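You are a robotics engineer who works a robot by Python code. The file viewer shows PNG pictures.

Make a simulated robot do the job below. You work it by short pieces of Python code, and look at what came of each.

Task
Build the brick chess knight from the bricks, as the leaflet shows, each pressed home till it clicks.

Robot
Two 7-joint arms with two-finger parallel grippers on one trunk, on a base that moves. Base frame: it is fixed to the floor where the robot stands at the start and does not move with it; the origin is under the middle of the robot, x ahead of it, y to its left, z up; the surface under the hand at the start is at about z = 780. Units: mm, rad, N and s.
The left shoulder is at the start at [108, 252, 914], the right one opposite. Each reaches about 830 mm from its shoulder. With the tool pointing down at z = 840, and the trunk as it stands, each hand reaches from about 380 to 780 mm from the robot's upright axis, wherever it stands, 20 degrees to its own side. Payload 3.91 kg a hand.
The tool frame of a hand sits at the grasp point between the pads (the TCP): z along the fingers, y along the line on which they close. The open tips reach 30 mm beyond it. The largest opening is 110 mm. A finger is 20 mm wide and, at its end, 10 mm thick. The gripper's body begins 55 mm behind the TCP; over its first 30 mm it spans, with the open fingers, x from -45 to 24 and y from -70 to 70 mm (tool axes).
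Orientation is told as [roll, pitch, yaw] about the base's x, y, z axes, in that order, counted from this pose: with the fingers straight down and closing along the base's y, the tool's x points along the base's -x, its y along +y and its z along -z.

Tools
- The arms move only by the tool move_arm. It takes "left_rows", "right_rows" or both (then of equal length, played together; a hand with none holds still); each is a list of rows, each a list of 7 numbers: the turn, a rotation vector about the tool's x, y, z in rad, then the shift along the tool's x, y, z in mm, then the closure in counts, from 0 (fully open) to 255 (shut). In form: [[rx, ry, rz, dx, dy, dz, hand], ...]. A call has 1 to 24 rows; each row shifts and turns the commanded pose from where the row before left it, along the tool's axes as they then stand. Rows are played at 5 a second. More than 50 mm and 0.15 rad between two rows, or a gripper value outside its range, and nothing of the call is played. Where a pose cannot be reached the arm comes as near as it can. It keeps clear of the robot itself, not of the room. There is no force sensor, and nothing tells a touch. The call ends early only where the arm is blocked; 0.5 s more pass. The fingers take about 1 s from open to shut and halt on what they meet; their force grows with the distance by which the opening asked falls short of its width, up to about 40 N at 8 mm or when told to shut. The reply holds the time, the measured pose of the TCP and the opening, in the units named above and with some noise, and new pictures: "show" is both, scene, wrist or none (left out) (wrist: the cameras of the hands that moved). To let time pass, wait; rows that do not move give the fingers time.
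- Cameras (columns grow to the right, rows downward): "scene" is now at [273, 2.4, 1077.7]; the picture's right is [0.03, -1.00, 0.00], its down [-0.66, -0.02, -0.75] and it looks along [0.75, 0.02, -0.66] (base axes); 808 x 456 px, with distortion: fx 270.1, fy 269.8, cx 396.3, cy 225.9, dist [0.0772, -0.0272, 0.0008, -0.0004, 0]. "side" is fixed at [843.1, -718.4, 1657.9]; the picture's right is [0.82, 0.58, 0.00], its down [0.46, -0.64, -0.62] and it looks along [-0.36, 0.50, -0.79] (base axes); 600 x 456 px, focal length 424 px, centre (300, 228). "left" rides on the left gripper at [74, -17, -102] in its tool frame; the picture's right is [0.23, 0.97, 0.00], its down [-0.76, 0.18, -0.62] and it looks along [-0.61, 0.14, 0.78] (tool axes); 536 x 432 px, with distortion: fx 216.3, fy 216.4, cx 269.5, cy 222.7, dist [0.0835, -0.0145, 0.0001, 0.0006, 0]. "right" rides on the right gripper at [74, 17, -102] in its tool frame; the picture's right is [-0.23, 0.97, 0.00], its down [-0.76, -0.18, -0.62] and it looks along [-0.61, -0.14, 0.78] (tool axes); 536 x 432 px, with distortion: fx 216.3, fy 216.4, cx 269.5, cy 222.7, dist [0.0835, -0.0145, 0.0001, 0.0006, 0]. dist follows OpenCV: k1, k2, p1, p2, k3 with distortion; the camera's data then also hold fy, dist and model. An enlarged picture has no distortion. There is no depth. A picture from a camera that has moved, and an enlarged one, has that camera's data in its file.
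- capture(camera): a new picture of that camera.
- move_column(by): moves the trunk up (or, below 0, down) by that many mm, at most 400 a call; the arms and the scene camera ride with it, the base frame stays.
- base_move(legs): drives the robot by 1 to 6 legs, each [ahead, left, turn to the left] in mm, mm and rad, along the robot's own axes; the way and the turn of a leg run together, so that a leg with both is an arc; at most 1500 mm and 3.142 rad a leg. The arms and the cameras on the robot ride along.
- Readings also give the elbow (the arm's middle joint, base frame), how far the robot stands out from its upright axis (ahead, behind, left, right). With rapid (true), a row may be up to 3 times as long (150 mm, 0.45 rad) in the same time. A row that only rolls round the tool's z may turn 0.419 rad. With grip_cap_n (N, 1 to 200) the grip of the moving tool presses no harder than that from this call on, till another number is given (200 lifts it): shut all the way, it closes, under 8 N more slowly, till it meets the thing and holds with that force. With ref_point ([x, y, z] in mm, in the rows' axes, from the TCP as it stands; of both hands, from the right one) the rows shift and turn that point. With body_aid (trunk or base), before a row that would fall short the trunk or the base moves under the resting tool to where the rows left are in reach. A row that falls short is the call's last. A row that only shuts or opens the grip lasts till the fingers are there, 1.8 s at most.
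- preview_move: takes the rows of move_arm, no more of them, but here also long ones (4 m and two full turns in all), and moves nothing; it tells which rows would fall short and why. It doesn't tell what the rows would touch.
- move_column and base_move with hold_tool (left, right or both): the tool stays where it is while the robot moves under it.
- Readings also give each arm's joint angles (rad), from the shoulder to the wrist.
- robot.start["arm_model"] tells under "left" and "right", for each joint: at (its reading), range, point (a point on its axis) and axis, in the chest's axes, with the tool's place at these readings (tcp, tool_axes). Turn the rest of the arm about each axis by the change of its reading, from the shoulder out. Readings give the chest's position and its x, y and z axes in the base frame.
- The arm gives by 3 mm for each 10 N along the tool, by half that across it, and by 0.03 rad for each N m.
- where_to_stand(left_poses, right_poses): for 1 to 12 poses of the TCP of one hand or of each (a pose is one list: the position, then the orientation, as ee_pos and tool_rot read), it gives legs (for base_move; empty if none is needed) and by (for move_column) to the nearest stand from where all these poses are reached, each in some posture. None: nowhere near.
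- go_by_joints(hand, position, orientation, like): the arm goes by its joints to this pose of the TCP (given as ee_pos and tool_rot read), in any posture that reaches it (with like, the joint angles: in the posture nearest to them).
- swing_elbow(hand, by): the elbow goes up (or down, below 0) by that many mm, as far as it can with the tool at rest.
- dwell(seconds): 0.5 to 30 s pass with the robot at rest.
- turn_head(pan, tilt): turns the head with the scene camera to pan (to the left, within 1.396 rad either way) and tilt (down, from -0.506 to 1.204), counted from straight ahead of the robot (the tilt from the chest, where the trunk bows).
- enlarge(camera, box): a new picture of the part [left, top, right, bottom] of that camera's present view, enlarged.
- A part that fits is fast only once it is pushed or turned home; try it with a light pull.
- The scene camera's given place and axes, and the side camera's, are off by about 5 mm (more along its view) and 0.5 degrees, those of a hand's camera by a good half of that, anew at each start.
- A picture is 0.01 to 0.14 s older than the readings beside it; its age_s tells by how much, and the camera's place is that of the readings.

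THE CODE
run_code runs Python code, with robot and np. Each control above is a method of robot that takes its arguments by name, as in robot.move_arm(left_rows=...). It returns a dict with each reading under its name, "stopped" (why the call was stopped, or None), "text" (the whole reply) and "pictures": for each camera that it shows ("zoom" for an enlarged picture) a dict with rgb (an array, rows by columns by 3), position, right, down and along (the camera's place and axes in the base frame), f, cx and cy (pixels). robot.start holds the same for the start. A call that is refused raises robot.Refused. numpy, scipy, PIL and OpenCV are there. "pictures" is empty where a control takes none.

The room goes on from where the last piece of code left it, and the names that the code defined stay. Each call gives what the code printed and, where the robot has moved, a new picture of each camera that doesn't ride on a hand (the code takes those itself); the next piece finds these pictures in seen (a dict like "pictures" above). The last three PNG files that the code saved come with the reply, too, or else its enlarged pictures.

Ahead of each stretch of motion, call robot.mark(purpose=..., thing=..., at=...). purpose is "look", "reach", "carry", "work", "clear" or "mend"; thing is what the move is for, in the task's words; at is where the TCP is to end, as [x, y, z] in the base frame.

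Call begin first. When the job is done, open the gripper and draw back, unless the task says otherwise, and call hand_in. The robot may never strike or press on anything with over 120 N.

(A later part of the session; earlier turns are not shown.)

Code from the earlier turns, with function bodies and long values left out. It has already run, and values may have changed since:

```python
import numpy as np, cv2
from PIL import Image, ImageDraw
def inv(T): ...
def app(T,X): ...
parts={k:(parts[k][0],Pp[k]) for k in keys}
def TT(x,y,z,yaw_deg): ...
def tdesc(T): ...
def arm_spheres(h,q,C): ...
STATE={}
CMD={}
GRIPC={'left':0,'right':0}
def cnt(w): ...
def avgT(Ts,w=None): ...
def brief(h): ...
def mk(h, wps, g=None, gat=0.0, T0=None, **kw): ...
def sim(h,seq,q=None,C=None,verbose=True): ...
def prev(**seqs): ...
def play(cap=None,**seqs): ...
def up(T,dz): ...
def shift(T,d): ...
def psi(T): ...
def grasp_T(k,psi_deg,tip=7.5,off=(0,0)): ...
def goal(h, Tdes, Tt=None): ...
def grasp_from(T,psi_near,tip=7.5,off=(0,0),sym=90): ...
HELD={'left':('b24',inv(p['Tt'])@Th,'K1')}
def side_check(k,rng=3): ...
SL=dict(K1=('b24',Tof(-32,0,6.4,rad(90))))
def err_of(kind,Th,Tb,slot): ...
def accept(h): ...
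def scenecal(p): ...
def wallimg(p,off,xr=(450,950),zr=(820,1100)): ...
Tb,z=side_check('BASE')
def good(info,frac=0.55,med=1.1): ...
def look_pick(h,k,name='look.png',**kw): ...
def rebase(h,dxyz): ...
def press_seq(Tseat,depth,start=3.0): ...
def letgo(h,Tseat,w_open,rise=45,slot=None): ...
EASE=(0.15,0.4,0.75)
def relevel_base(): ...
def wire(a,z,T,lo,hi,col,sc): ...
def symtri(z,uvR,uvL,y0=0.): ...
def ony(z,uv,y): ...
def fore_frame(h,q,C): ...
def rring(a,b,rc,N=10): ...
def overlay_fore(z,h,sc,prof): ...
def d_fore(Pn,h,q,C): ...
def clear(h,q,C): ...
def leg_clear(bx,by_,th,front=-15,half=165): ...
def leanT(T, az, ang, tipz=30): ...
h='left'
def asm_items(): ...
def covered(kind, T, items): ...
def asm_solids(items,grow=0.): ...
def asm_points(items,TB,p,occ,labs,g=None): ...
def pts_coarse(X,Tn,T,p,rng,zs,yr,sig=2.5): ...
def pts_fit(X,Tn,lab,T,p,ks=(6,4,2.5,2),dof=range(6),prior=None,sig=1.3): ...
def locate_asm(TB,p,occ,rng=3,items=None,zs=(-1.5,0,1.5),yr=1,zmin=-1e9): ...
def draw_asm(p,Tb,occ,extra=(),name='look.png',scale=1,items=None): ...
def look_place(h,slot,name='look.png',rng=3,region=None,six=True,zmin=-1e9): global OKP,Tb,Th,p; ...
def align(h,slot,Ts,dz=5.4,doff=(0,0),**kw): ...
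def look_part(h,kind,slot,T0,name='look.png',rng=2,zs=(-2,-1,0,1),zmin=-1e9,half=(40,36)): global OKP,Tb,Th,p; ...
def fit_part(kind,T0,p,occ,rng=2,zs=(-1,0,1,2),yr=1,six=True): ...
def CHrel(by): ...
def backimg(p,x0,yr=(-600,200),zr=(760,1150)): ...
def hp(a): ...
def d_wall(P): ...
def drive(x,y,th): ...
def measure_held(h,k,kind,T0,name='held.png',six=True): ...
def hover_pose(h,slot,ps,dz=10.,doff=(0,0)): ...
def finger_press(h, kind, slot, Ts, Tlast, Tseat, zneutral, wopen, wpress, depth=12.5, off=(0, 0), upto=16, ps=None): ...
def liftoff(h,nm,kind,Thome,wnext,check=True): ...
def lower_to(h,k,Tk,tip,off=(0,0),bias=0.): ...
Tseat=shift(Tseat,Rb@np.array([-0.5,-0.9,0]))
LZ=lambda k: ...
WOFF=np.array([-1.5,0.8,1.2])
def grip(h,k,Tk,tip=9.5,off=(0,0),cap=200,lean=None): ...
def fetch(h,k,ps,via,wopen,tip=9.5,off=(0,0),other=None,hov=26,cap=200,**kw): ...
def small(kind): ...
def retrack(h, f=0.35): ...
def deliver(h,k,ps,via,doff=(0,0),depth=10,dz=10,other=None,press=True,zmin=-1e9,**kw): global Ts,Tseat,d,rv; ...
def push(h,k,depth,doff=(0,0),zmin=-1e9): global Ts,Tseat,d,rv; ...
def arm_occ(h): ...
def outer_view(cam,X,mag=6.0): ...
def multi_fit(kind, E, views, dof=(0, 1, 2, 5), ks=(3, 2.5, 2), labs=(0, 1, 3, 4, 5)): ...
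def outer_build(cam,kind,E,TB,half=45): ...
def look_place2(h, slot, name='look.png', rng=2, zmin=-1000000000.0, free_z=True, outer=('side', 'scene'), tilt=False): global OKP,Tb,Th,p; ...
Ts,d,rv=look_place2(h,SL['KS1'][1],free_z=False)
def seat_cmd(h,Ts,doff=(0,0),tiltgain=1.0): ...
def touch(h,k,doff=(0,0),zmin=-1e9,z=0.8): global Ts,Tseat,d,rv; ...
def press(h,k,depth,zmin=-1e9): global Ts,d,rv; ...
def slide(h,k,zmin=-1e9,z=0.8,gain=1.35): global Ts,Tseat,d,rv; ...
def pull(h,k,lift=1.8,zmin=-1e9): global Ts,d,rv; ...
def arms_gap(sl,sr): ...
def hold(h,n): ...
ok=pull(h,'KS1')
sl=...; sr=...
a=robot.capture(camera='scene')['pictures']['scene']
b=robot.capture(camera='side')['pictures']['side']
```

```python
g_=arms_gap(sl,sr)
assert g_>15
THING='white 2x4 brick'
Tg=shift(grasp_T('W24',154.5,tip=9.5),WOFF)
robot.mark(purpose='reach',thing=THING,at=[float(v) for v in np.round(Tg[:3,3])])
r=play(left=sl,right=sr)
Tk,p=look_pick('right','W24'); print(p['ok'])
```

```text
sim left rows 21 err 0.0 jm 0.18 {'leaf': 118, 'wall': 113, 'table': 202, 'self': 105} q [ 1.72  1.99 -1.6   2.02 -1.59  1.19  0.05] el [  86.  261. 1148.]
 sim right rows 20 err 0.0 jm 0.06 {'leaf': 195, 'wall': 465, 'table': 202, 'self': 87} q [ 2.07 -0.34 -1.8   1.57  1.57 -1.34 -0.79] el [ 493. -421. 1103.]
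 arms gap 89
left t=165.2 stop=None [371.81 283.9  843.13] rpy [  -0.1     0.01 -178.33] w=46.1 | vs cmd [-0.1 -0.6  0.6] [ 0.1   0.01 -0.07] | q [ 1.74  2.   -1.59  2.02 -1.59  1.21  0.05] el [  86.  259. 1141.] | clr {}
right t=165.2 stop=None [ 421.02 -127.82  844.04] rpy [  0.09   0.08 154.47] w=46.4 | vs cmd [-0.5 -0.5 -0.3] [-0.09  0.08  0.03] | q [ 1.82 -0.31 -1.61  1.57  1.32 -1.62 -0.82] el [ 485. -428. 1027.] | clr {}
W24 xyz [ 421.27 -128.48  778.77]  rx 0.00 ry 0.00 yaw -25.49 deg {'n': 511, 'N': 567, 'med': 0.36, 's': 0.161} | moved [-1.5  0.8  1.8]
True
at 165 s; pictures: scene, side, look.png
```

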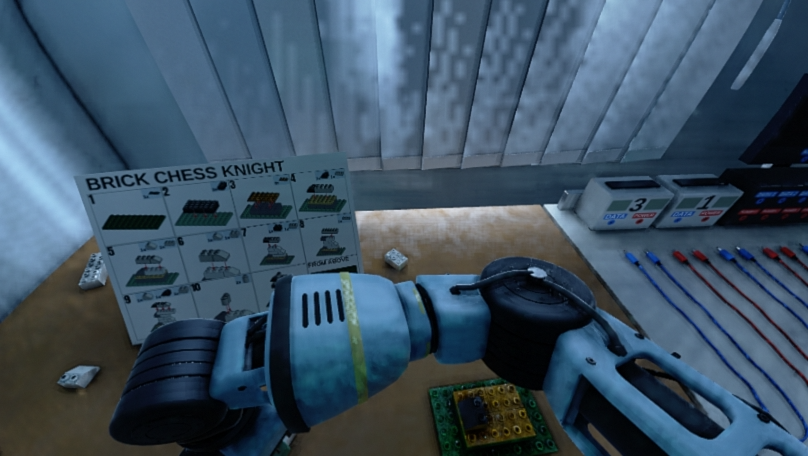

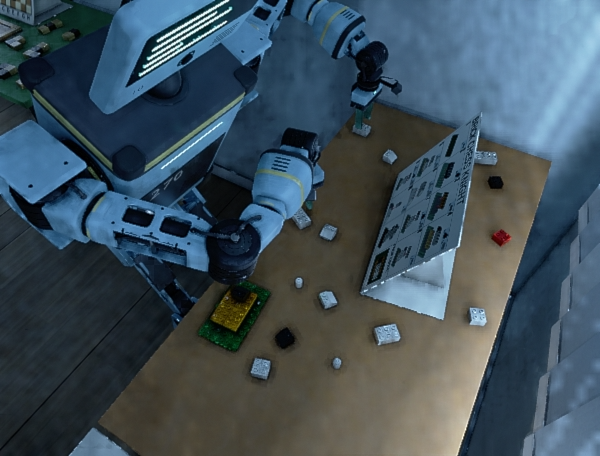

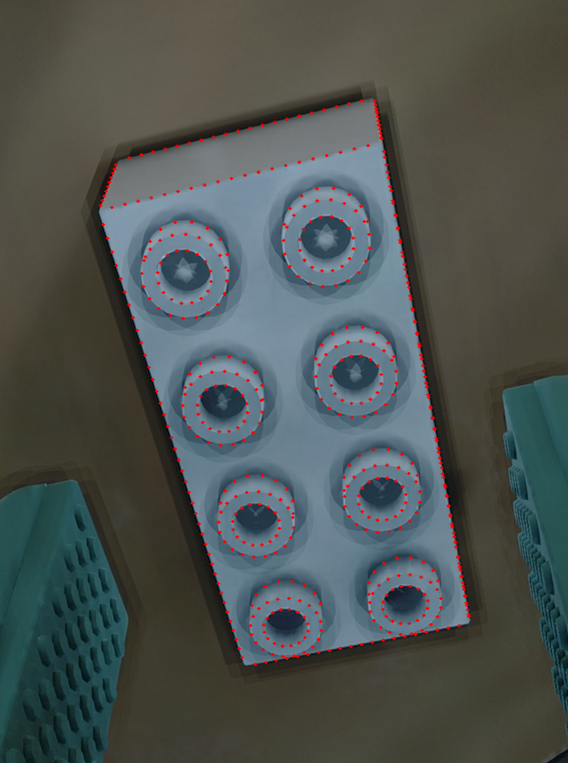

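```python
ok=grip('right','W24',Tk); print(ok)
h='right'; slot=SL['W24'][1]
Tp=hover_pose(h,slot,99,dz=10,doff=(3,0)); T0=CMD[h]; print(tdesc(Tp))
def via24(T0,Tp):
    A=up(T0,55); M=avgT([T0,Tp],[0.45,0.55]); M[2,3]=905; B=up(Tp,42); B[:3,3]+=parts['BASE'][1][:3,0]*2
    return [A,M,B]
seq=mk(h,via24(T0,Tp)+[Tp],rad=55,ease=EASE); sim(h,seq); prev(right=seq); print([tuple(np.round(t[:3,3])) for t,g in seq])
```

```text
right t=166.8 stop=None [ 421.25 -129.23  816.63] rpy [ -0.3   -0.23 154.58] w=30.2 | vs cmd [-0.2  0.3  1.5] [ 0.21 -0.14 -0.04] | q [ 1.78 -0.3  -1.65  1.56  1.28 -1.57 -0.83] el [ 483. -432. 1013.] | clr {}
held {'n': 248, 'N': 288, 'med': 0.37, 's': 0.144} in tool xyz [  0.14   0.19 -38.33]  rx -0.40 ry -0.20 yaw 179.93 deg
tip [[0.17 0.14 8.33]]
True
[ 467.21 -456.34  858.93] rpy [-0.4 -0.2 99.7]
 sim right rows 14 err 0.0 jm 0.10 {'leaf': 185, 'wall': 496, 'table': 173, 'self': 77} q [ 1.73  0.75 -1.42  2.36  1.32 -1.68 -0.16] el [ 439. -763. 1021.]
 preview: every row is in reach
[(np.float64(422.0), np.float64(-129.0), np.float64(824.0)), (np.float64(422.0), np.float64(-129.0), np.float64(841.0)), (np.float64(423.0), np.float64(-141.0), np.float64(867.0)), (np.float64(427.0), np.float64(-167.0), np.float64(879.0)), (np.float64(432.0), np.float64(-206.0), np.float64(887.0)), (np.float64(438.0), np.float64(-246.0), np.float64(894.0)), (np.float64(443.0), np.float64(-286.0), np.float64(900.0)), (np.float64(449.0), np.float64(-325.0), np.float64(903.0)), (np.float64(455.0), np.float64(-366.0), np.float64(903.0)), (np.float64(460.0), np.float64(-406.0), np.float64(902.0)), (np.float64(465.0), np.float64(-438.0), np.float64(898.0)), (np.float64(467.0), np.float64(-457.0), np.float64(881.0)), (np.float64(467.0), np.float64(-457.0), np.float64(865.0)),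 (np.float64(467.0), np.float64(-456.0), np.float64(859.0))]
at 167 s; pictures: scene, side, held.png
```

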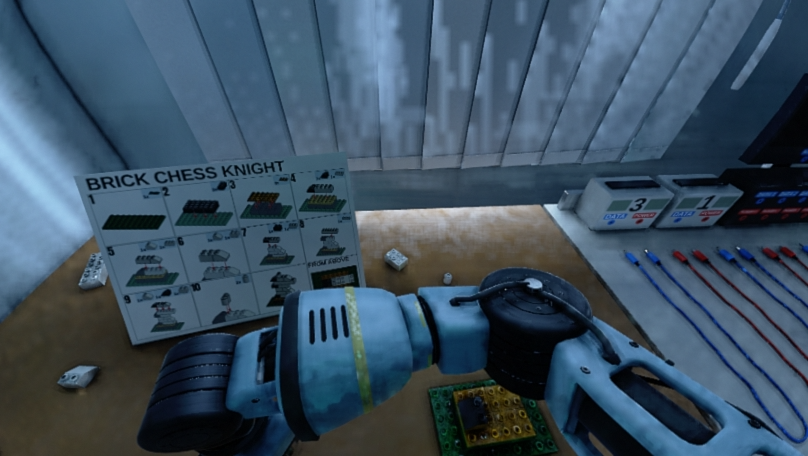

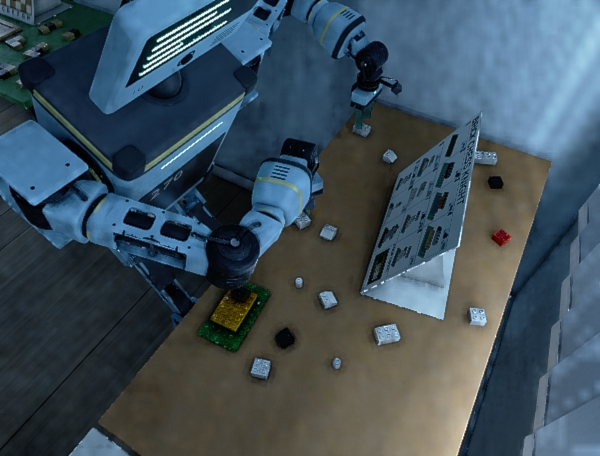

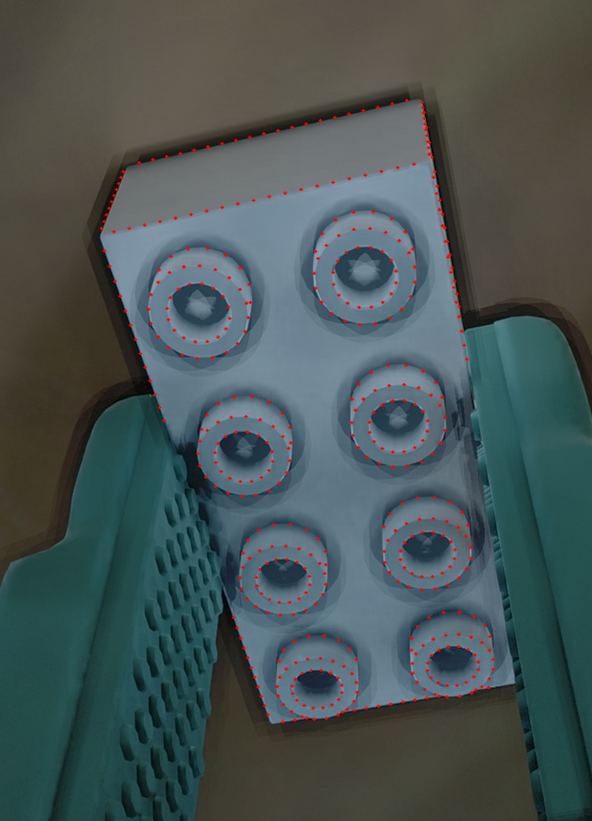

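```python
ok=deliver('right','W24',99,via24,doff=(1,0),press=False); print(ok)
```

```text
sim right rows 14 err 0.0 jm 0.10 {'leaf': 185, 'wall': 496, 'table': 173, 'self': 77} q [ 1.73  0.75 -1.42  2.36  1.32 -1.68 -0.16] el [ 439. -763. 1021.]
right t=170.1 stop=None [ 469.16 -455.86  857.84] rpy [-0.52 -0.08 99.88] w=30.2 | vs cmd [-0.1 -2.   1.1] [ 0.12  0.11 -0.18] | q [ 1.8   0.75 -1.52  2.35  1.33 -1.61 -0.15] el [ 444. -763. 1045.] | clr {}
held {'n': 217, 'N': 288, 'med': 0.28, 's': 0.162} slip xyz [-0.17  0.03 -0.13]  rx 0.02 ry 0.18 yaw 0.00 deg
build xyz [ 465.43 -437.7   778.91]  rx 0.02 ry -0.12 yaw -80.27 deg {'n': 578, 'N': 633, 'med': 0.58, 's': 0.118}
ERR in plate frame [2.25 0.8  8.53] rot deg [0.12 0.19 0.07]
right t=170.6 stop=None [ 468.2  -453.67  855.13] rpy [-0.51 -0.14 99.91] w=30.2 | vs cmd [-0.5 -1.4  0.5] [ 0.2  -0.17 -0.22] | q [ 1.8   0.74 -1.52  2.35  1.32 -1.61 -0.15] el [ 444. -764. 1039.] | clr {}
held {'n': 245, 'N': 288, 'med': 0.29, 's': 0.182} slip xyz [0.04 0.01 0.03]  rx -0.05 ry -0.03 yaw 0.03 deg
build xyz [ 465.49 -437.51  779.2 ]  rx -0.05 ry -0.06 yaw -80.28 deg {'n': 595, 'N': 648, 'med': 0.46, 's': 0.134}
ERR in plate frame [0.07 0.1  5.58] rot deg [0.13 0.15 0.14]
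True
at 171 s; pictures: scene, side, look.png
```

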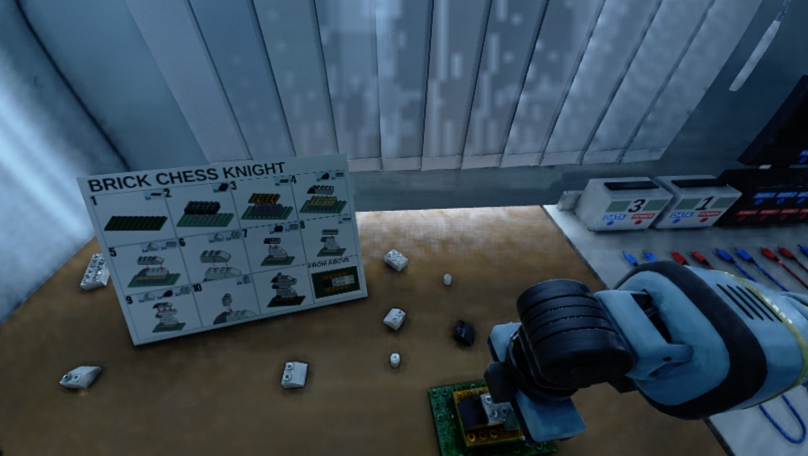

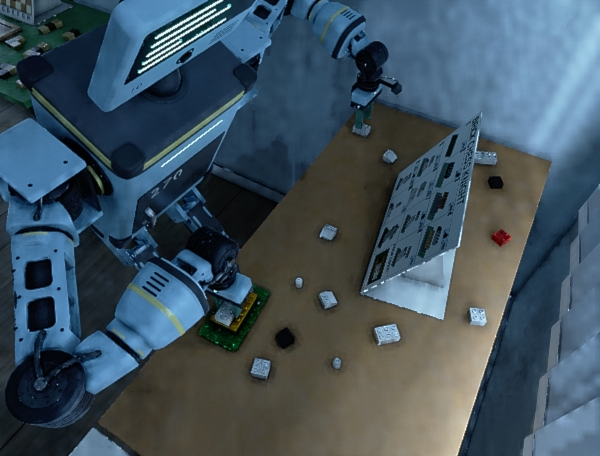

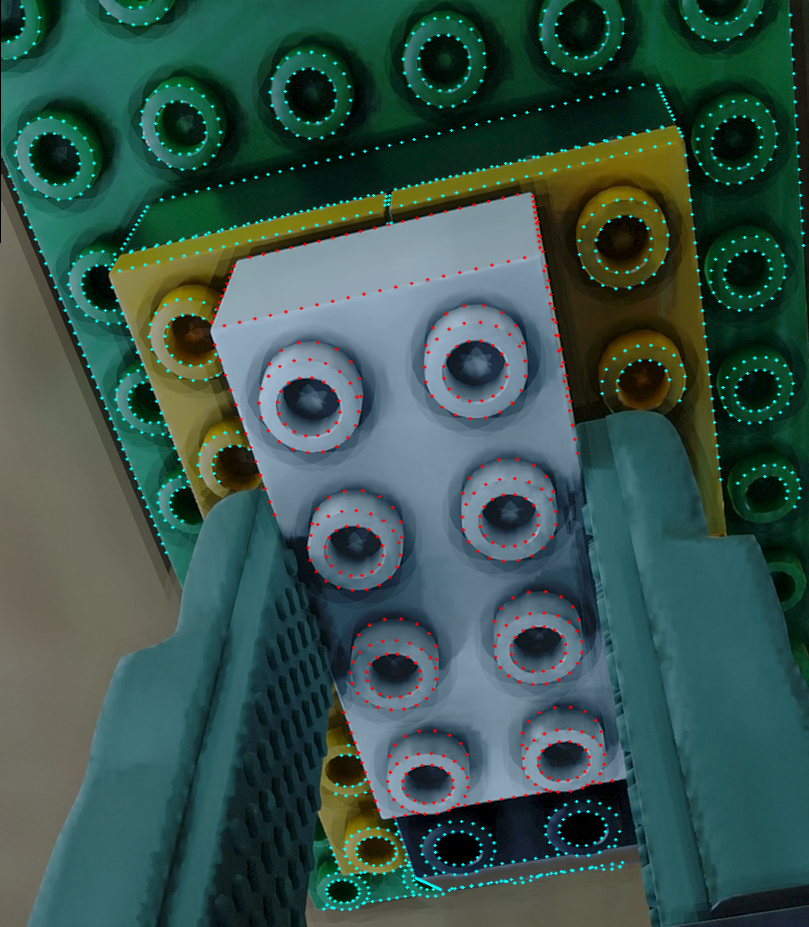

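```python
h='right'; k='W24'
ok=touch(h,k); print('touch',ok)
if ok:
    ok=press(h,k,14.5); print('press',ok)
    if ok:
        ok=pull(h,k,1.8); print('pull',ok)
```

```text
right t=171.6 stop=None [ 467.6  -453.62  852.8 ] rpy [-0.38 -0.07 99.6 ] w=30.2 | vs cmd [-0.6 -1.  -2. ] [ 0.11 -0.16 -0.05] | q [ 1.79  0.74 -1.53  2.35  1.31 -1.61 -0.15] el [ 441. -762. 1038.] | clr {}
build xyz [ 465.03 -437.55  779.24]  rx 0.01 ry 0.01 yaw -80.45 deg {'n': 585, 'N': 629, 'med': 0.47, 's': 0.14} | part pts [364] slip [-0.02 -0.01  0.  ]
ERR in plate frame [-0.07 -0.04  3.23] rot deg [-0.07  0.01 -0.07]
touch True
right t=172.8 stop=None [ 467.57 -453.78  849.39] rpy [-0.57  0.22 99.56] w=30.2 | vs cmd [ -0.4  -1.  -13.9] [ 0.31  0.13 -0.01] | q [ 1.78  0.74 -1.53  2.34  1.3  -1.61 -0.15] el [ 446. -763. 1039.] | clr {}
build xyz [ 465.11 -437.91  779.32]  rx -0.08 ry -0.05 yaw -80.49 deg {'n': 534, 'N': 584, 'med': 0.46, 's': 0.147} | part pts [367] slip [0.01 0.02 0.  ]
ERR in plate frame [-0.04 -0.   -0.27] rot deg [ 0.22 -0.22 -0.12]
press True
right t=173.7 stop=None [ 465.9  -454.02  850.63] rpy [-0.12  0.12 99.54] w=30.2 | vs cmd [-0.5  0.8  0.9] [-0.14  0.03  0.01] | q [ 1.78  0.74 -1.52  2.34  1.31 -1.61 -0.14] el [ 446. -763. 1039.] | clr {}
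build xyz [ 462.87 -438.14  780.6 ]  rx -0.52 ry 0.03 yaw -80.49 deg {'n': 556, 'N': 590, 'med': 0.45, 's': 0.139} | part pts [362] slip [-0.01 -0.   -0.  ]
ERR in plate frame [-0.06  0.02 -0.3 ] rot deg [ 0.22 -0.19 -0.12]
plate rose 1.3, gap change -0.03
pull True
at 174 s; pictures: scene, side, look.png
```

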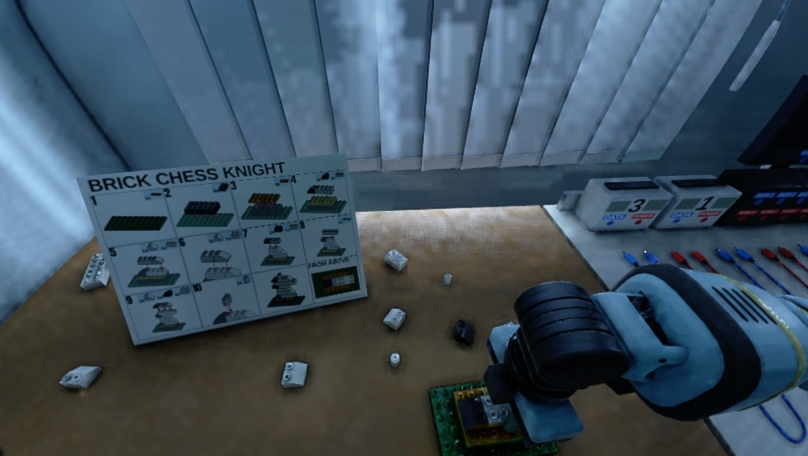

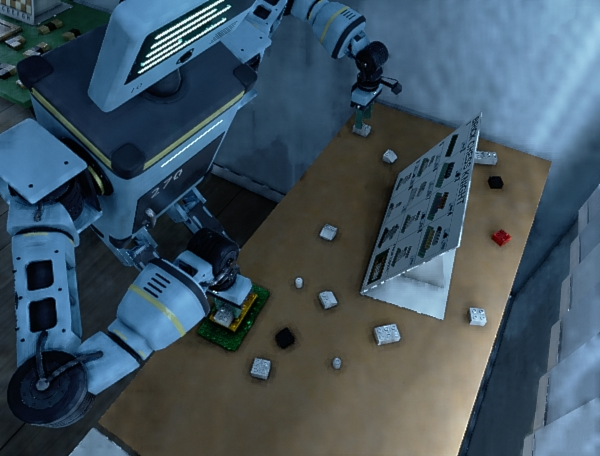

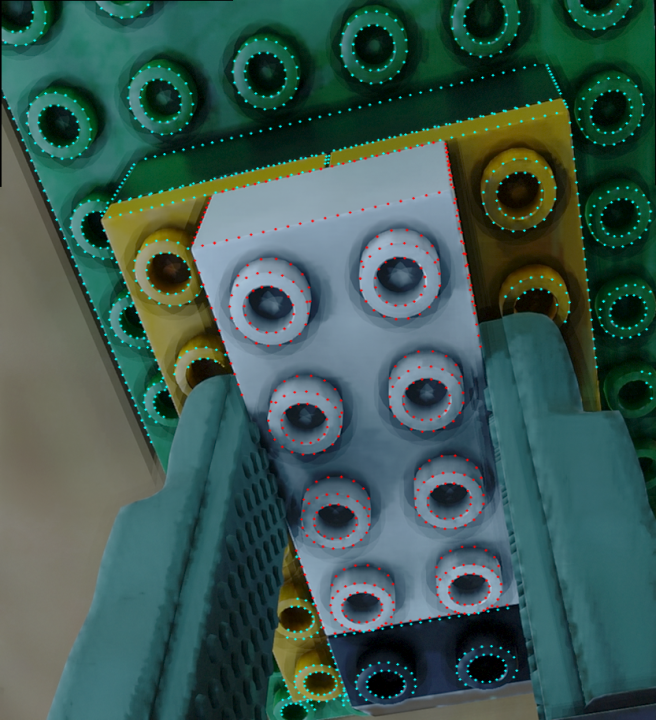

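```python
accept('right'); letgo('right',Tseat,44,rise=42); relevel_base()
Tb2,z=side_check('BASE') if False else (None,None)
TkL,pL=look_pick('left','W23a'); print(pL['ok'])
side_check('W22a')
Tg=shift(grasp_T('W22a',113,tip=9.5),WOFF); T0=CMD['right']
M=avgT([T0,Tg],[0.4,0.6]); M[2,3]=T0[2,3]+3
sr=mk('right',[M,up(Tg,26)],g=cnt(48),rad=70,ease=EASE); sim('right',sr); prev(right=sr); print([tuple(np.round(t[:3,3]).astype(int).tolist()) for t,g in sr])
```

```text
right t=175.3 stop=None [ 466.58 -454.61  892.31] rpy [-0.22  0.12 99.51] w=44.2 | vs cmd [ 0.2  0.2 -0.5] [-0.05  0.03  0.04] | q [ 1.85  0.74 -1.45  2.37  1.43 -1.67 -0.12] el [ 450. -758. 1055.] | clr {}
W23a xyz [371.7  282.49 778.22]  rx 0.00 ry 0.00 yaw 1.80 deg {'n': 388, 'N': 447, 'med': 0.41, 's': 0.168} | moved [-1.7 -0.   1.2]
True
side W22a xyz [ 594.23 -508.59  777.  ]  rx 0.00 ry 0.00 yaw 22.86 deg {'n': 317, 'N': 330, 'med': 0.3, 'g': {}, 's': 0.223} moved [ 0.1 -0.1  0. ]
 sim right rows 7 err 0.0 jm 0.16 {'leaf': 260, 'wall': 406, 'table': 197, 'self': 111} q [ 1.82  0.79 -1.48  1.93  1.37 -1.54 -0.83] el [ 438. -774. 1048.]
 preview: every row is in reach
[(473, -457, 892), (488, -463, 893), (518, -476, 893), (554, -492, 880), (577, -501, 860), (588, -506, 848), (593, -508, 844)]
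at 175 s; pictures: scene, side, look.png
```

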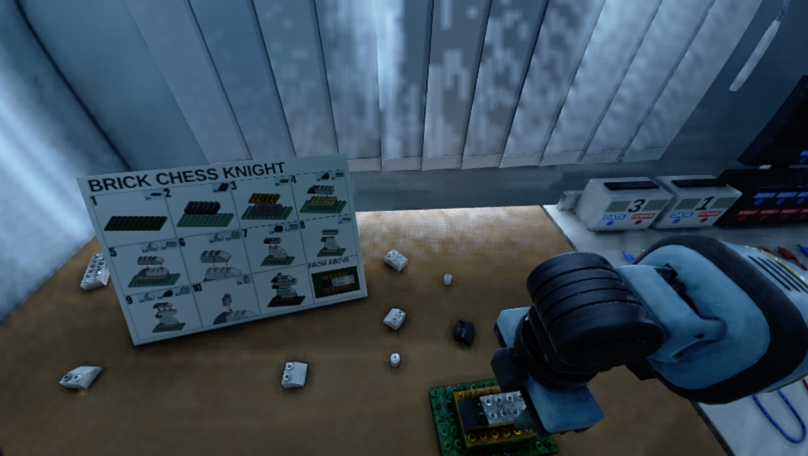

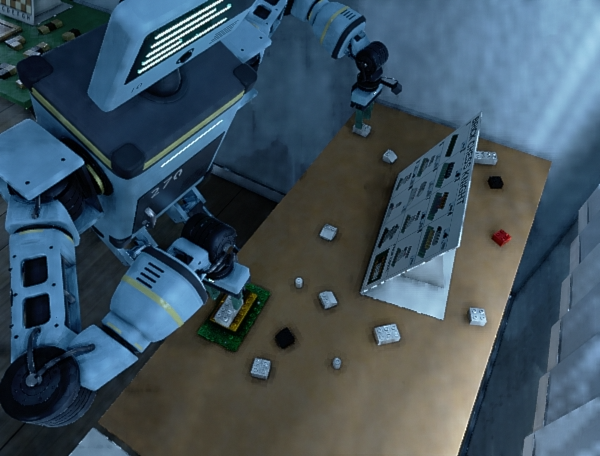

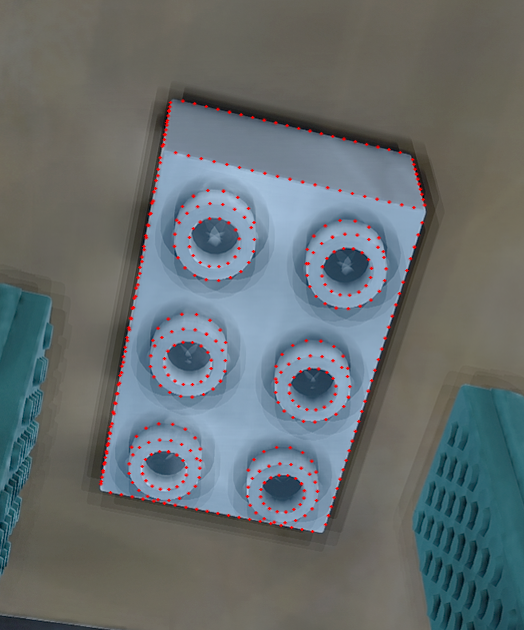

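```python
def grip_seq(h,k,Tk,tip=9.5,off=(0,0),lean=None,n=None):
    kind=parts[k][0]; Td=grasp_from(Tk,psi(STATE[h]),tip=tip,off=off)
    if kind=='round': Td=TT(*Td[:3,3],psi(STATE[h]))
    if lean: Td=leanT(Td,*lean)
    Tc=goal(h,Td); Tc[2,3]+=0.6*(STATE[h][2,3]-CMD[h][2,3])
    return mk(h,[up(Tc,12),Tc],v=12,rad=6,ease=(0.6,),n=n)+[(Tc,255)]
def grip(h,k,Tk,tip=9.5,off=(0,0),cap=200,lean=None,other=None):
    kind=parts[k][0]; n=max(len(s) for s in other.values()) if other else None
    seqs={h:grip_seq(h,k,Tk,tip,off,lean,n)}
    if other: seqs.update(other)
    r=play(cap=cap,**seqs); parts[k]=(kind,Tk); ok=measure_held(h,k,kind,Tk,six=not small(kind)); print('tip',app(inv(HELD[h][1]),[0,0,30]))
    return ok
THING='white 2x3 brick'
robot.mark(purpose='reach',thing=THING,at=[float(v) for v in np.round(grasp_from(TkL,181.6,tip=9.5)[:3,3])])
ok=grip('left','W23a',TkL,other={'right':sr}); print(ok)
TkR,pR=look_pick('right','W22a'); print(pR['ok'])
```

```text
left t=177.8 stop=None [370.   281.67 817.58] rpy [   0.4    -0.08 -178.29] w=30.4 | vs cmd [-0.7  0.6  0.2] [-0.22 -0.06 -0.08] | q [ 1.73  1.96 -1.68  1.99 -1.62  1.13  0.06] el [  96.  262. 1141.] | clr {}
right t=177.8 stop=None [ 592.4  -507.43  842.81] rpy [  0.12   0.03 112.64] w=48.2 | vs cmd [-0.4  0.1  0.9] [-0.12  0.03  0.36] | q [ 1.81  0.79 -1.48  1.93  1.36 -1.54 -0.83] el [ 436. -775. 1048.] | clr {}
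held {'n': 178, 'N': 216, 'med': 0.32, 's': 0.155} in tool xyz [ -1.04  -0.14 -38.88]  rx 0.58 ry -0.09 yaw 179.92 deg
tip [[-1.03 -0.05  8.88]]
True
W22a xyz [ 594.14 -506.71  778.77]  rx 0.00 ry 0.00 yaw 22.85 deg {'n': 271, 'N': 328, 'med': 0.35, 's': 0.186} | moved [-0.   1.8  1.8]
True
at 178 s; pictures: scene, side, held.png, look.png
```

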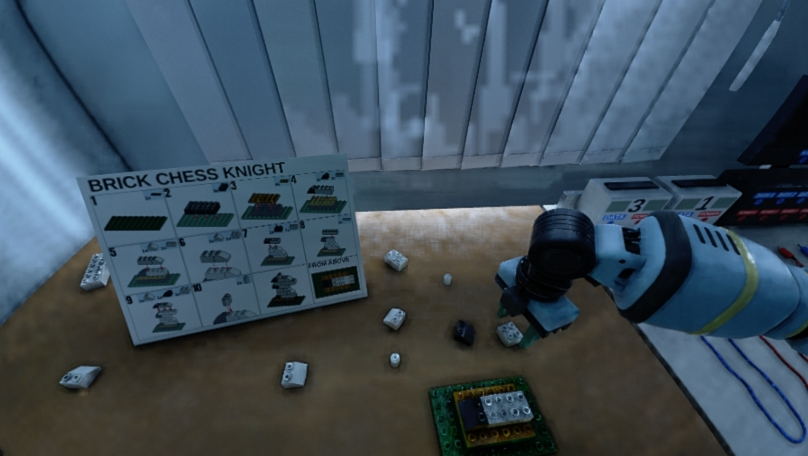

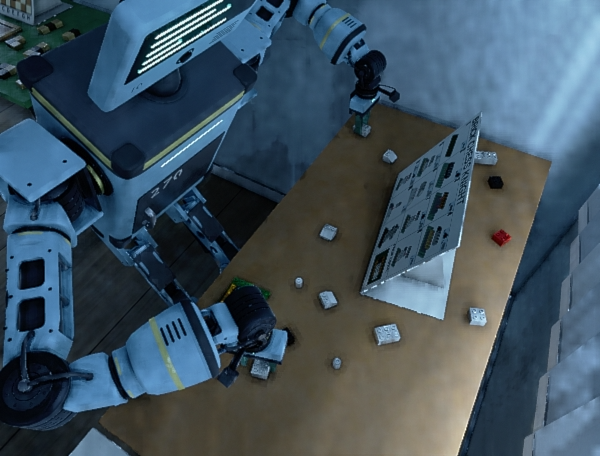

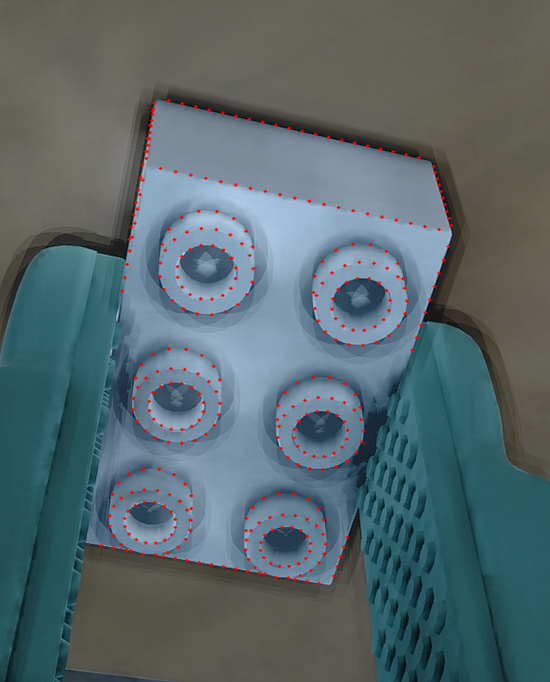

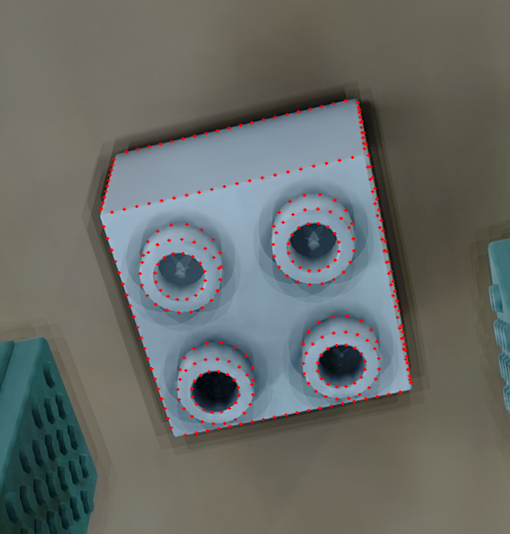

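```python
THING='white 2x2 brick'
robot.mark(purpose='reach',thing=THING,at=[float(v) for v in np.round(grasp_from(TkR,113,tip=9.5)[:3,3])])
ok=grip('right','W22a',TkR); print(ok)
T0=CMD['right']; PARK=TT(548,-628,915,105)
sr=mk('right',[up(T0,50),PARK],rad=45,ease=EASE,v=30)
def viaL(T0,Tp):
    A=up(T0,60); M1=avgT([T0,Tp],[0.65,0.35]); M1[:3,3]=[478,60,905]; M2=avgT([T0,Tp],[0.25,0.75]); M2[:3,3]=[485,-230,Tp[2,3]+34]
    return [A,M1,M2,up(Tp,32)]
Tp=hover_pose('left',SL['W23a'][1],99,dz=10); T0=CMD['left']
sl=mk('left',viaL(T0,Tp)+[Tp],rad=55,ease=EASE); arms_gap(sl,sr); prev(left=sl,right=sr); print([tuple(np.round(t[:3,3]).astype(int).tolist()) for t,g in sl])
```

```text
right t=179.3 stop=None [ 594.03 -506.62  817.46] rpy [  0.06  -0.03 113.34] w=30.5 | vs cmd [-0.5  0.2  1.2] [-0.18 -0.   -0.12] | q [ 1.77  0.78 -1.5   1.9   1.32 -1.5  -0.85] el [ 436. -773. 1036.] | clr {}
held {'n': 232, 'N': 269, 'med': 0.36, 's': 0.173} in tool xyz [  0.08   0.04 -39.32]  rx -0.03 ry -0.06 yaw -90.34 deg
tip [[ 0.05 -0.08  9.32]]
True
 sim left rows 22 err 0.0 jm 0.13 {'leaf': 138, 'wall': 112, 'table': 183, 'self': 93} q [ 1.88 -0.12 -1.54  1.71 -1.75  1.65  0.41] el [ 510. -125. 1049.]
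 sim right rows 10 err 0.0 jm 0.38 {'leaf': 253, 'wall': 404, 'table': 178, 'self': 205} q [ 1.9   1.18 -1.38  2.12  1.53 -1.63 -0.9 ] el [ 341. -857. 1089.]
 arms gap 67
 preview: every row is in reach
[(371, 282, 824), (371, 282, 842), (376, 272, 870), (393, 236, 883), (412, 197, 888), (430, 158, 893), (449, 119, 898), (466, 80, 902), (476, 38, 905), (480, -6, 907), (481, -49, 908), (482, -92, 909), (483, -136, 910), (484, -179, 911), (483, -223, 912), (481, -266, 912), (476, -309, 912), (471, -352, 911), (466, -395, 910), (462, -426, 902), (462, -429, 885), (462, -429, 879)]
at 179 s; pictures: scene, side, held.png
```

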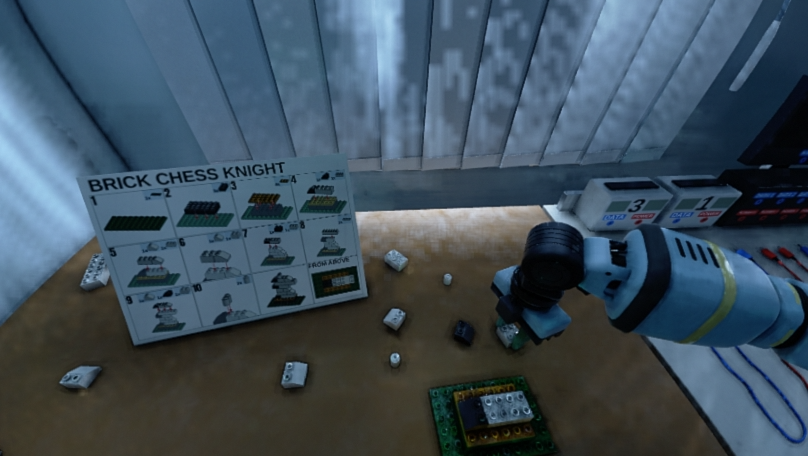

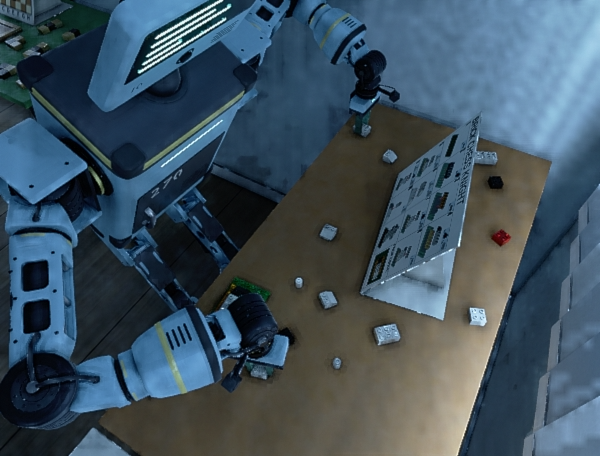

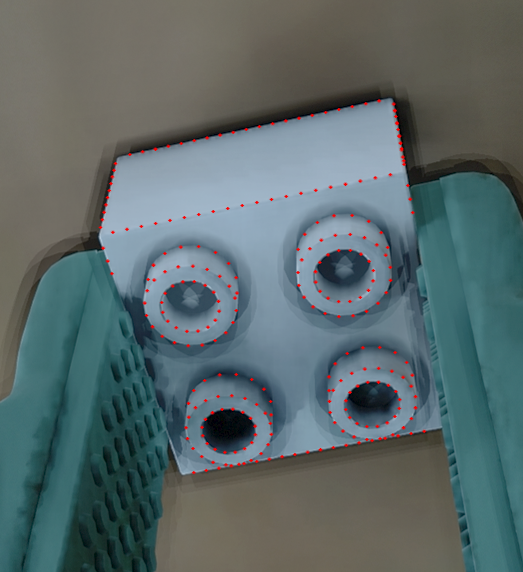

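```python
PARK=TT(553,-650,915,105); T0=CMD['right']
sr=mk('right',[up(T0,50),PARK],rad=45,ease=EASE,v=30)
TB=parts['BASE'][1]; q=app(TB,[32,0,51.1+39+30])[0]
test=sl+mk('left',[TT(*q,99.5)],T0=sl[-1][0]); arms_gap(test,sr)
THING='white 2x3 brick'
ok=deliver('left','W23a',99,viaL,doff=(0,0),press=False,other={'right':sr}); print(ok)
```

```text
sim left rows 25 err 0.0 jm 0.13 {'leaf': 138, 'wall': 112, 'table': 183, 'self': 93} q [ 1.92 -0.24 -1.51  1.55 -1.73  1.67  0.37] el [ 501. -164. 1063.]
 sim right rows 10 err 0.0 jm 0.39 {'leaf': 253, 'wall': 404, 'table': 179, 'self': 211} q [ 1.9   1.22 -1.38  2.09  1.53 -1.62 -0.98] el [ 329. -862. 1091.]
 arms gap 54
 sim left rows 22 err 0.0 jm 0.13 {'leaf': 138, 'wall': 112, 'table': 183, 'self': 93} q [ 1.88 -0.12 -1.54  1.71 -1.75  1.65  0.41] el [ 510. -125. 1049.]
left t=184.0 stop=None [ 462.54 -427.88  878.29] rpy [ 0.86  0.07 99.55] w=30.4 | vs cmd [-1.2 -1.1  0.4] [-0.28  0.16  0.04] | q [ 1.88 -0.12 -1.54  1.71 -1.74  1.64  0.41] el [ 510. -124. 1049.] | clr {}
right t=184.0 stop=None [ 552.12 -649.15  914.36] rpy [  0.1   -0.05 104.99] w=30.4 | vs cmd [-1.1  0.6  0.6] [-0.1  -0.05  0.01] | q [ 1.91  1.22 -1.4   2.08  1.53 -1.61 -0.97] el [ 331. -858. 1095.] | clr {}
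held {'n': 186, 'N': 216, 'med': 0.35, 's': 0.155} slip xyz [0.1  0.06 0.07]  rx -0.03 ry -0.03 yaw 0.01 deg
build xyz [ 464.5  -438.03  777.99]  rx -0.00 ry -0.06 yaw -80.35 deg {'n': 587, 'N': 644, 'med': 0.41, 's': 0.159}
ERR in plate frame [-1.08 -0.62 10.4 ] rot deg [-0.31 -0.14 -0.17]
left t=184.9 stop=None [ 463.57 -430.01  873.1 ] rpy [ 0.19 -0.36 99.51] w=30.4 | vs cmd [ 0.3 -1.   0.5] [ 0.18 -0.19  0.24] | q [ 1.88 -0.12 -1.55  1.7  -1.75  1.64  0.41] el [ 507. -124. 1050.] | clr {}
held {'n': 170, 'N': 216, 'med': 0.33, 's': 0.155} slip xyz [-0.09 -0.09 -0.06]  rx -0.10 ry 0.09 yaw -0.00 deg
build xyz [ 464.78 -438.37  777.95]  rx 0.12 ry -0.02 yaw -80.44 deg {'n': 522, 'N': 607, 'med': 0.48, 's': 0.139}
ERR in plate frame [0.38 0.31 5.17] rot deg [ 0.14  0.35 -0.13]
True
at 185 s; pictures: scene, side, look.png
```

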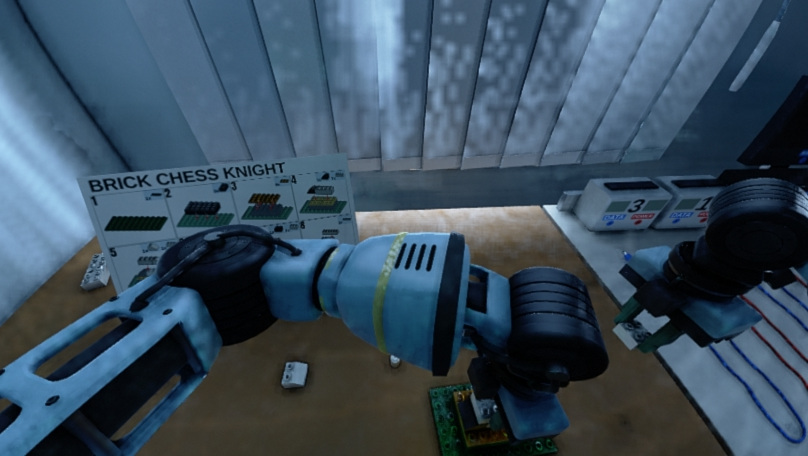

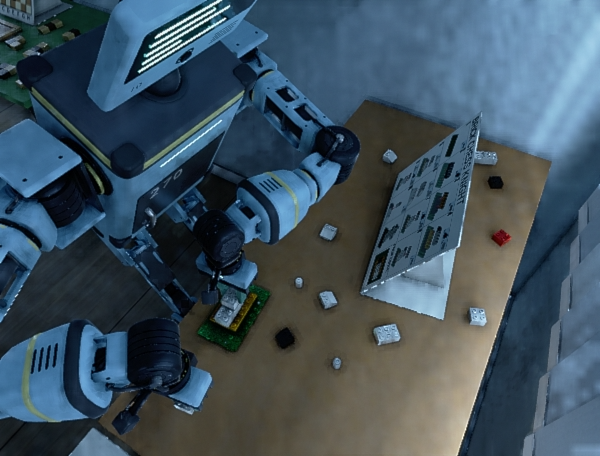

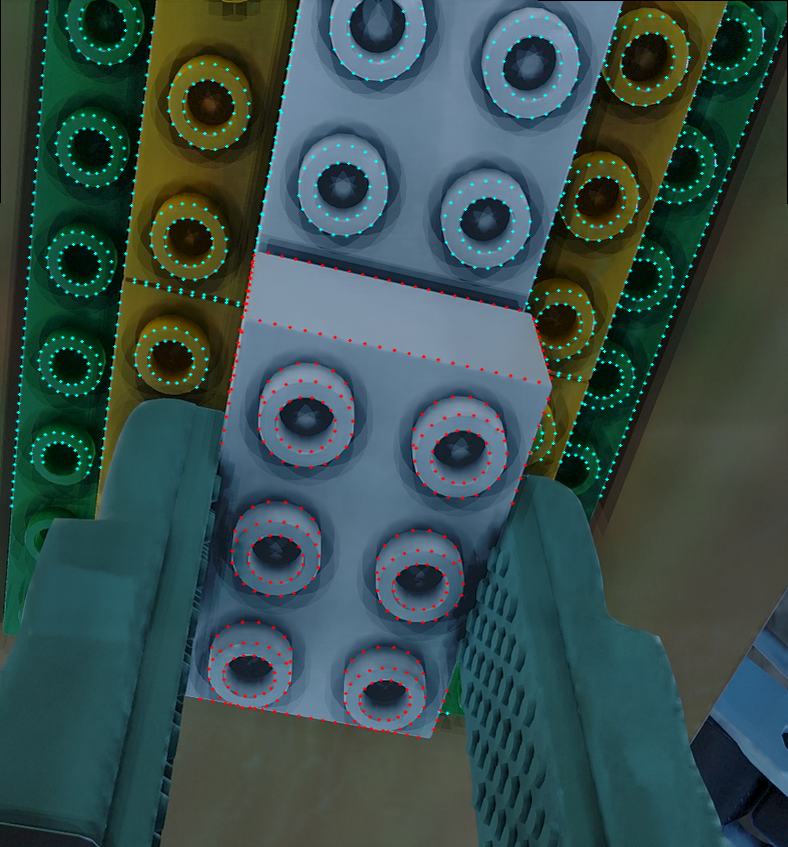

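```python
h='left'; k='W23a'
ok=touch(h,k); print('touch',ok)
if ok:
    ok=press(h,k,13); print('press',ok)
    if ok:
        ok=pull(h,k,1.6); print('pull',ok)
```

```text
left t=185.8 stop=None [ 462.13 -430.03  871.5 ] rpy [ 0.33  0.06 99.93] w=30.4 | vs cmd [ 0.6  0.2 -2.3] [ 0.09  0.09 -0.04] | q [ 1.88 -0.12 -1.55  1.7  -1.76  1.63  0.42] el [ 507. -125. 1051.] | clr {}
build xyz [ 463.58 -439.11  778.37]  rx -0.04 ry -0.10 yaw -80.15 deg {'n': 545, 'N': 602, 'med': 0.42, 's': 0.165} | part pts [292] slip [-0.01  0.06  0.  ]
ERR in plate frame [-0.02  0.04  3.18] rot deg [ 0.16 -0.    0.08]
touch True
left t=187.0 stop=None [ 461.36 -429.82  868.14] rpy [ 0.22  0.15 99.95] w=30.4 | vs cmd [  0.2   1.  -12.7] [ 0.2   0.18 -0.07] | q [ 1.87 -0.12 -1.56  1.7  -1.77  1.63  0.41] el [ 510. -124. 1047.] | clr {}
build xyz [ 462.9  -438.74  778.16]  rx 0.03 ry 0.02 yaw -80.11 deg {'n': 538, 'N': 593, 'med': 0.44, 's': 0.159} | part pts [296] slip [-0.01  0.01 -0.  ]
ERR in plate frame [0.05 0.07 0.01] rot deg [ 0.19 -0.2   0.07]
press True
left t=188.2 stop=None [ 460.95 -429.07  869.58] rpy [  0.33  -0.07 100.01] w=30.4 | vs cmd [-0.6  1.2  0.5] [ 0.09 -0.04 -0.13] | q [ 1.87 -0.12 -1.56  1.7  -1.76  1.63  0.42] el [ 507. -124. 1046.] | clr {}
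build xyz [ 462.33 -437.74  779.53]  rx -0.02 ry 0.17 yaw -80.05 deg {'n': 547, 'N': 601, 'med': 0.45, 's': 0.153} | part pts [298] slip [ 0.  0. -0.]
ERR in plate frame [0.05 0.08 0.05] rot deg [ 0.13 -0.14  0.07]
plate rose 1.4, gap change 0.04
pull True
at 188 s; pictures: scene, side, look.png
```

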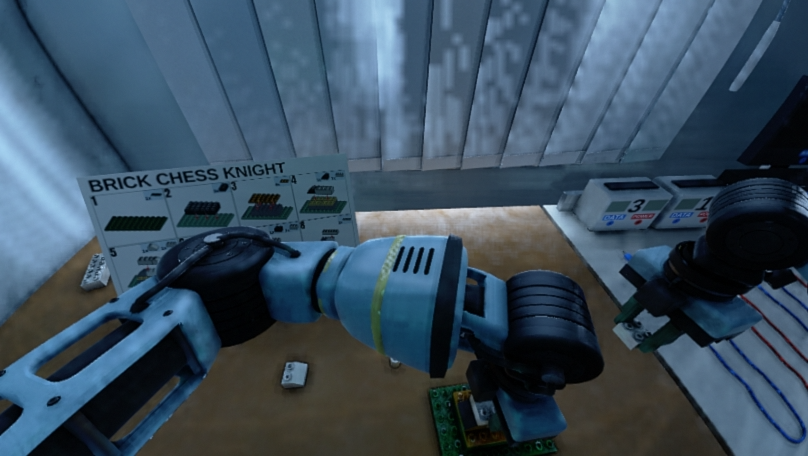

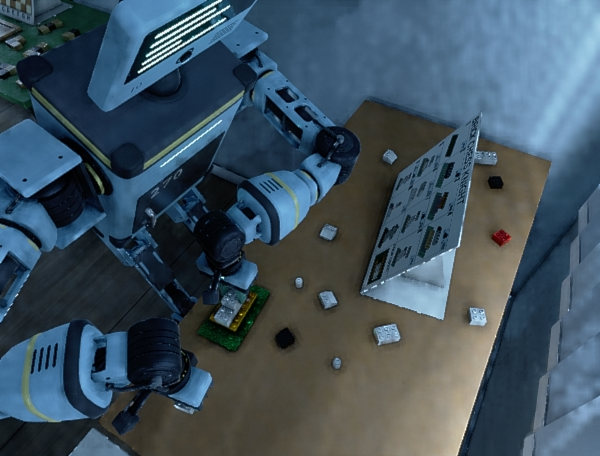

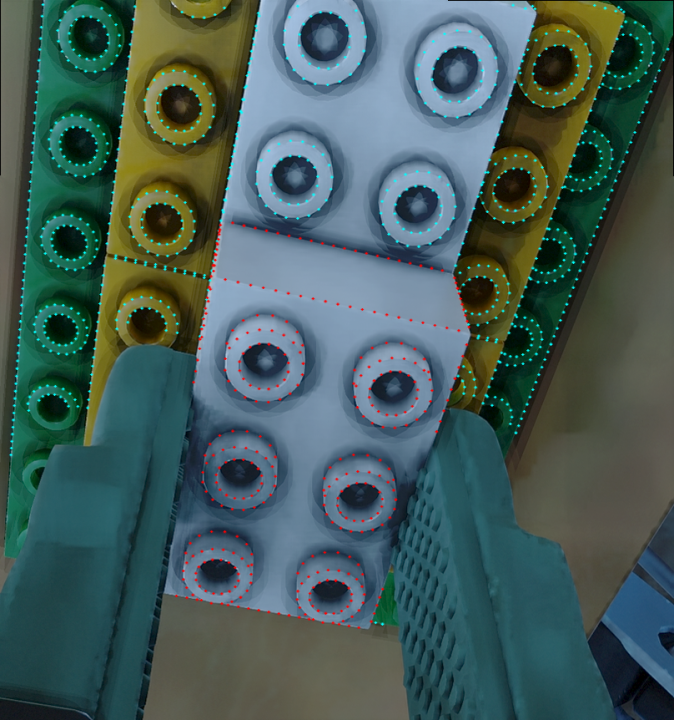

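```python
accept('left'); letgo('left',Tseat,44,rise=38); relevel_base()
side_check('WS3')
def viaWS3(Tg):
    T0=CMD['left']; M1=avgT([T0,Tg],[0.7,0.3]); M1[:3,3]=[478,-200,906]; M2=avgT([T0,Tg],[0.15,0.85]); M2[:3,3]=[480,130,895]; M3=up(Tg,58); M3[:3,3]+=[-3,-8,0]
    return [M1,M2,M3]
Tg=shift(grasp_T('WS3',180,tip=9.5,off=(-2,0)),WOFF)
sl=mk('left',viaWS3(Tg)+[up(Tg,26)],g=cnt(46),rad=70,ease=EASE); Q=sim('left',sl); prev(left=sl); print([tuple(np.round(t[:3,3]).astype(int).tolist()) for t,g in sl]); print([int(clear('left',q,STATE['C'])['leaf']) for q in Q])
sim('left',sl+[(Tg,0)])
```

```text
left t=189.8 stop=None [ 461.74 -429.47  906.33] rpy [ 0.26 -0.04 99.92] w=44.3 | vs cmd [-0.   0.5 -0.1] [ 0.16 -0.01 -0.04] | q [ 1.93 -0.13 -1.5   1.71 -1.7   1.68  0.43] el [ 510. -124. 1064.] | clr {}
side WS3 xyz [509.06 219.31 777.  ]  rx 0.00 ry 0.00 yaw 0.01 deg {'n': 229, 'N': 248, 'med': 0.27, 'g': {}, 's': 0.213} moved [-0.1  0.1  0. ]
 sim left rows 19 err 0.0 jm 0.13 {'leaf': 45, 'wall': 118, 'table': 202, 'self': 96} q [ 1.71  1.58 -1.45  1.87 -1.64  1.34  0.29] el [ 211.  278. 1106.]
 preview: every row is in reach
[(463, -423, 906), (464, -405, 906), (466, -373, 906), (469, -329, 906), (472, -285, 906), (475, -242, 906), (477, -198, 905), (478, -154, 904), (479, -111, 903), (479, -67, 902), (479, -23, 900), (479, 21, 899), (480, 64, 897), (481, 102, 895), (485, 143, 891), (495, 185, 881), (503, 213, 866), (505, 218, 850), (506, 220, 844)]
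[191, 184, 174, 164, 160, 162, 170, 179, 171, 162, 155, 141, 125, 110, 93, 69, 55, 48, 45]
 sim left rows 20 err 0.0 jm 0.13 {'leaf': 35, 'wall': 118, 'table': 176, 'self': 96} q [ 1.67  1.56 -1.48  1.85 -1.66  1.27  0.3 ] el [ 217.  277. 1101.]
at 190 s; pictures: scene, side, 869_zoom.png
```

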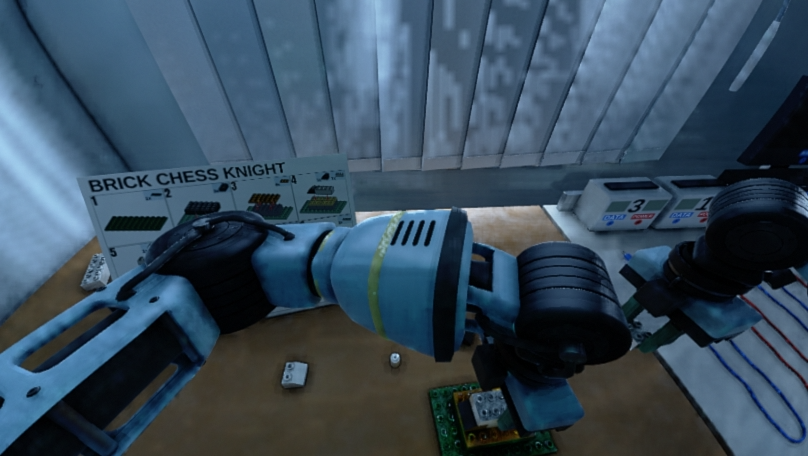

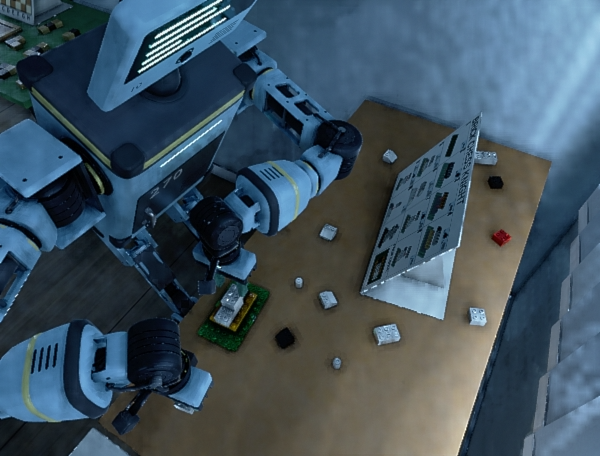

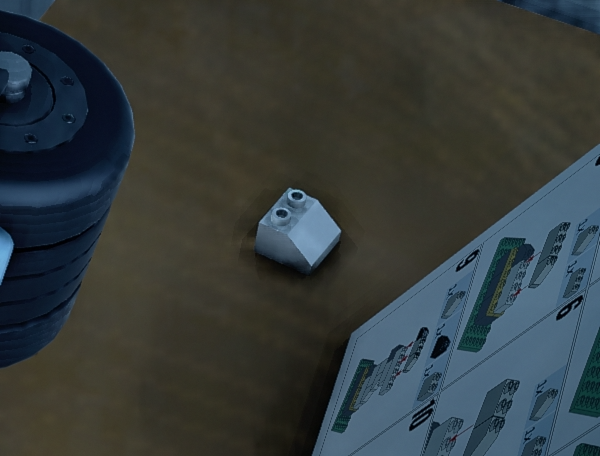

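```python
THING='white slope brick'
ok=fetch('left','WS3',180,viaWS3,46,off=(-2,0)); print(ok)
```

```text
sim left rows 19 err 0.0 jm 0.13 {'leaf': 45, 'wall': 118, 'table': 202, 'self': 96} q [ 1.71  1.58 -1.45  1.87 -1.64  1.34  0.29] el [ 211.  278. 1106.]
left t=194.0 stop=None [505.21 220.72 844.32] rpy [  0.16  -0.06 179.91] w=46.3 | vs cmd [-0.4 -0.8 -0.6] [-0.16 -0.06  0.09] | q [ 1.63  1.59 -1.36  1.87 -1.63  1.34  0.29] el [ 211.  280. 1106.] | clr {'leaf': 46}
WS3 xyz [505.98 220.06 778.  ]  rx 0.00 ry 0.00 yaw -0.07 deg {'n': 228, 'N': 251, 'med': 0.34, 's': 0.193} | moved [-3.2  0.9  1. ]
left t=195.8 stop=None [503.12 219.72 817.8 ] rpy [ -0.42  -0.09 179.94] w=30.3 | vs cmd [-1.3 -0.3 -0.6] [ 0.26 -0.14  0.08] | q [ 1.59  1.57 -1.39  1.86 -1.67  1.28  0.3 ] el [ 217.  279. 1101.] | clr {'leaf': 36}
held {'n': 157, 'N': 190, 'med': 0.34, 's': 0.163} in tool xyz [ -2.38   0.15 -39.85]  rx -0.42 ry -0.09 yaw -179.88 deg
tip [[-2.36  0.08  9.86]]
True
at 196 s; pictures: scene, side, look.png, held.png
```

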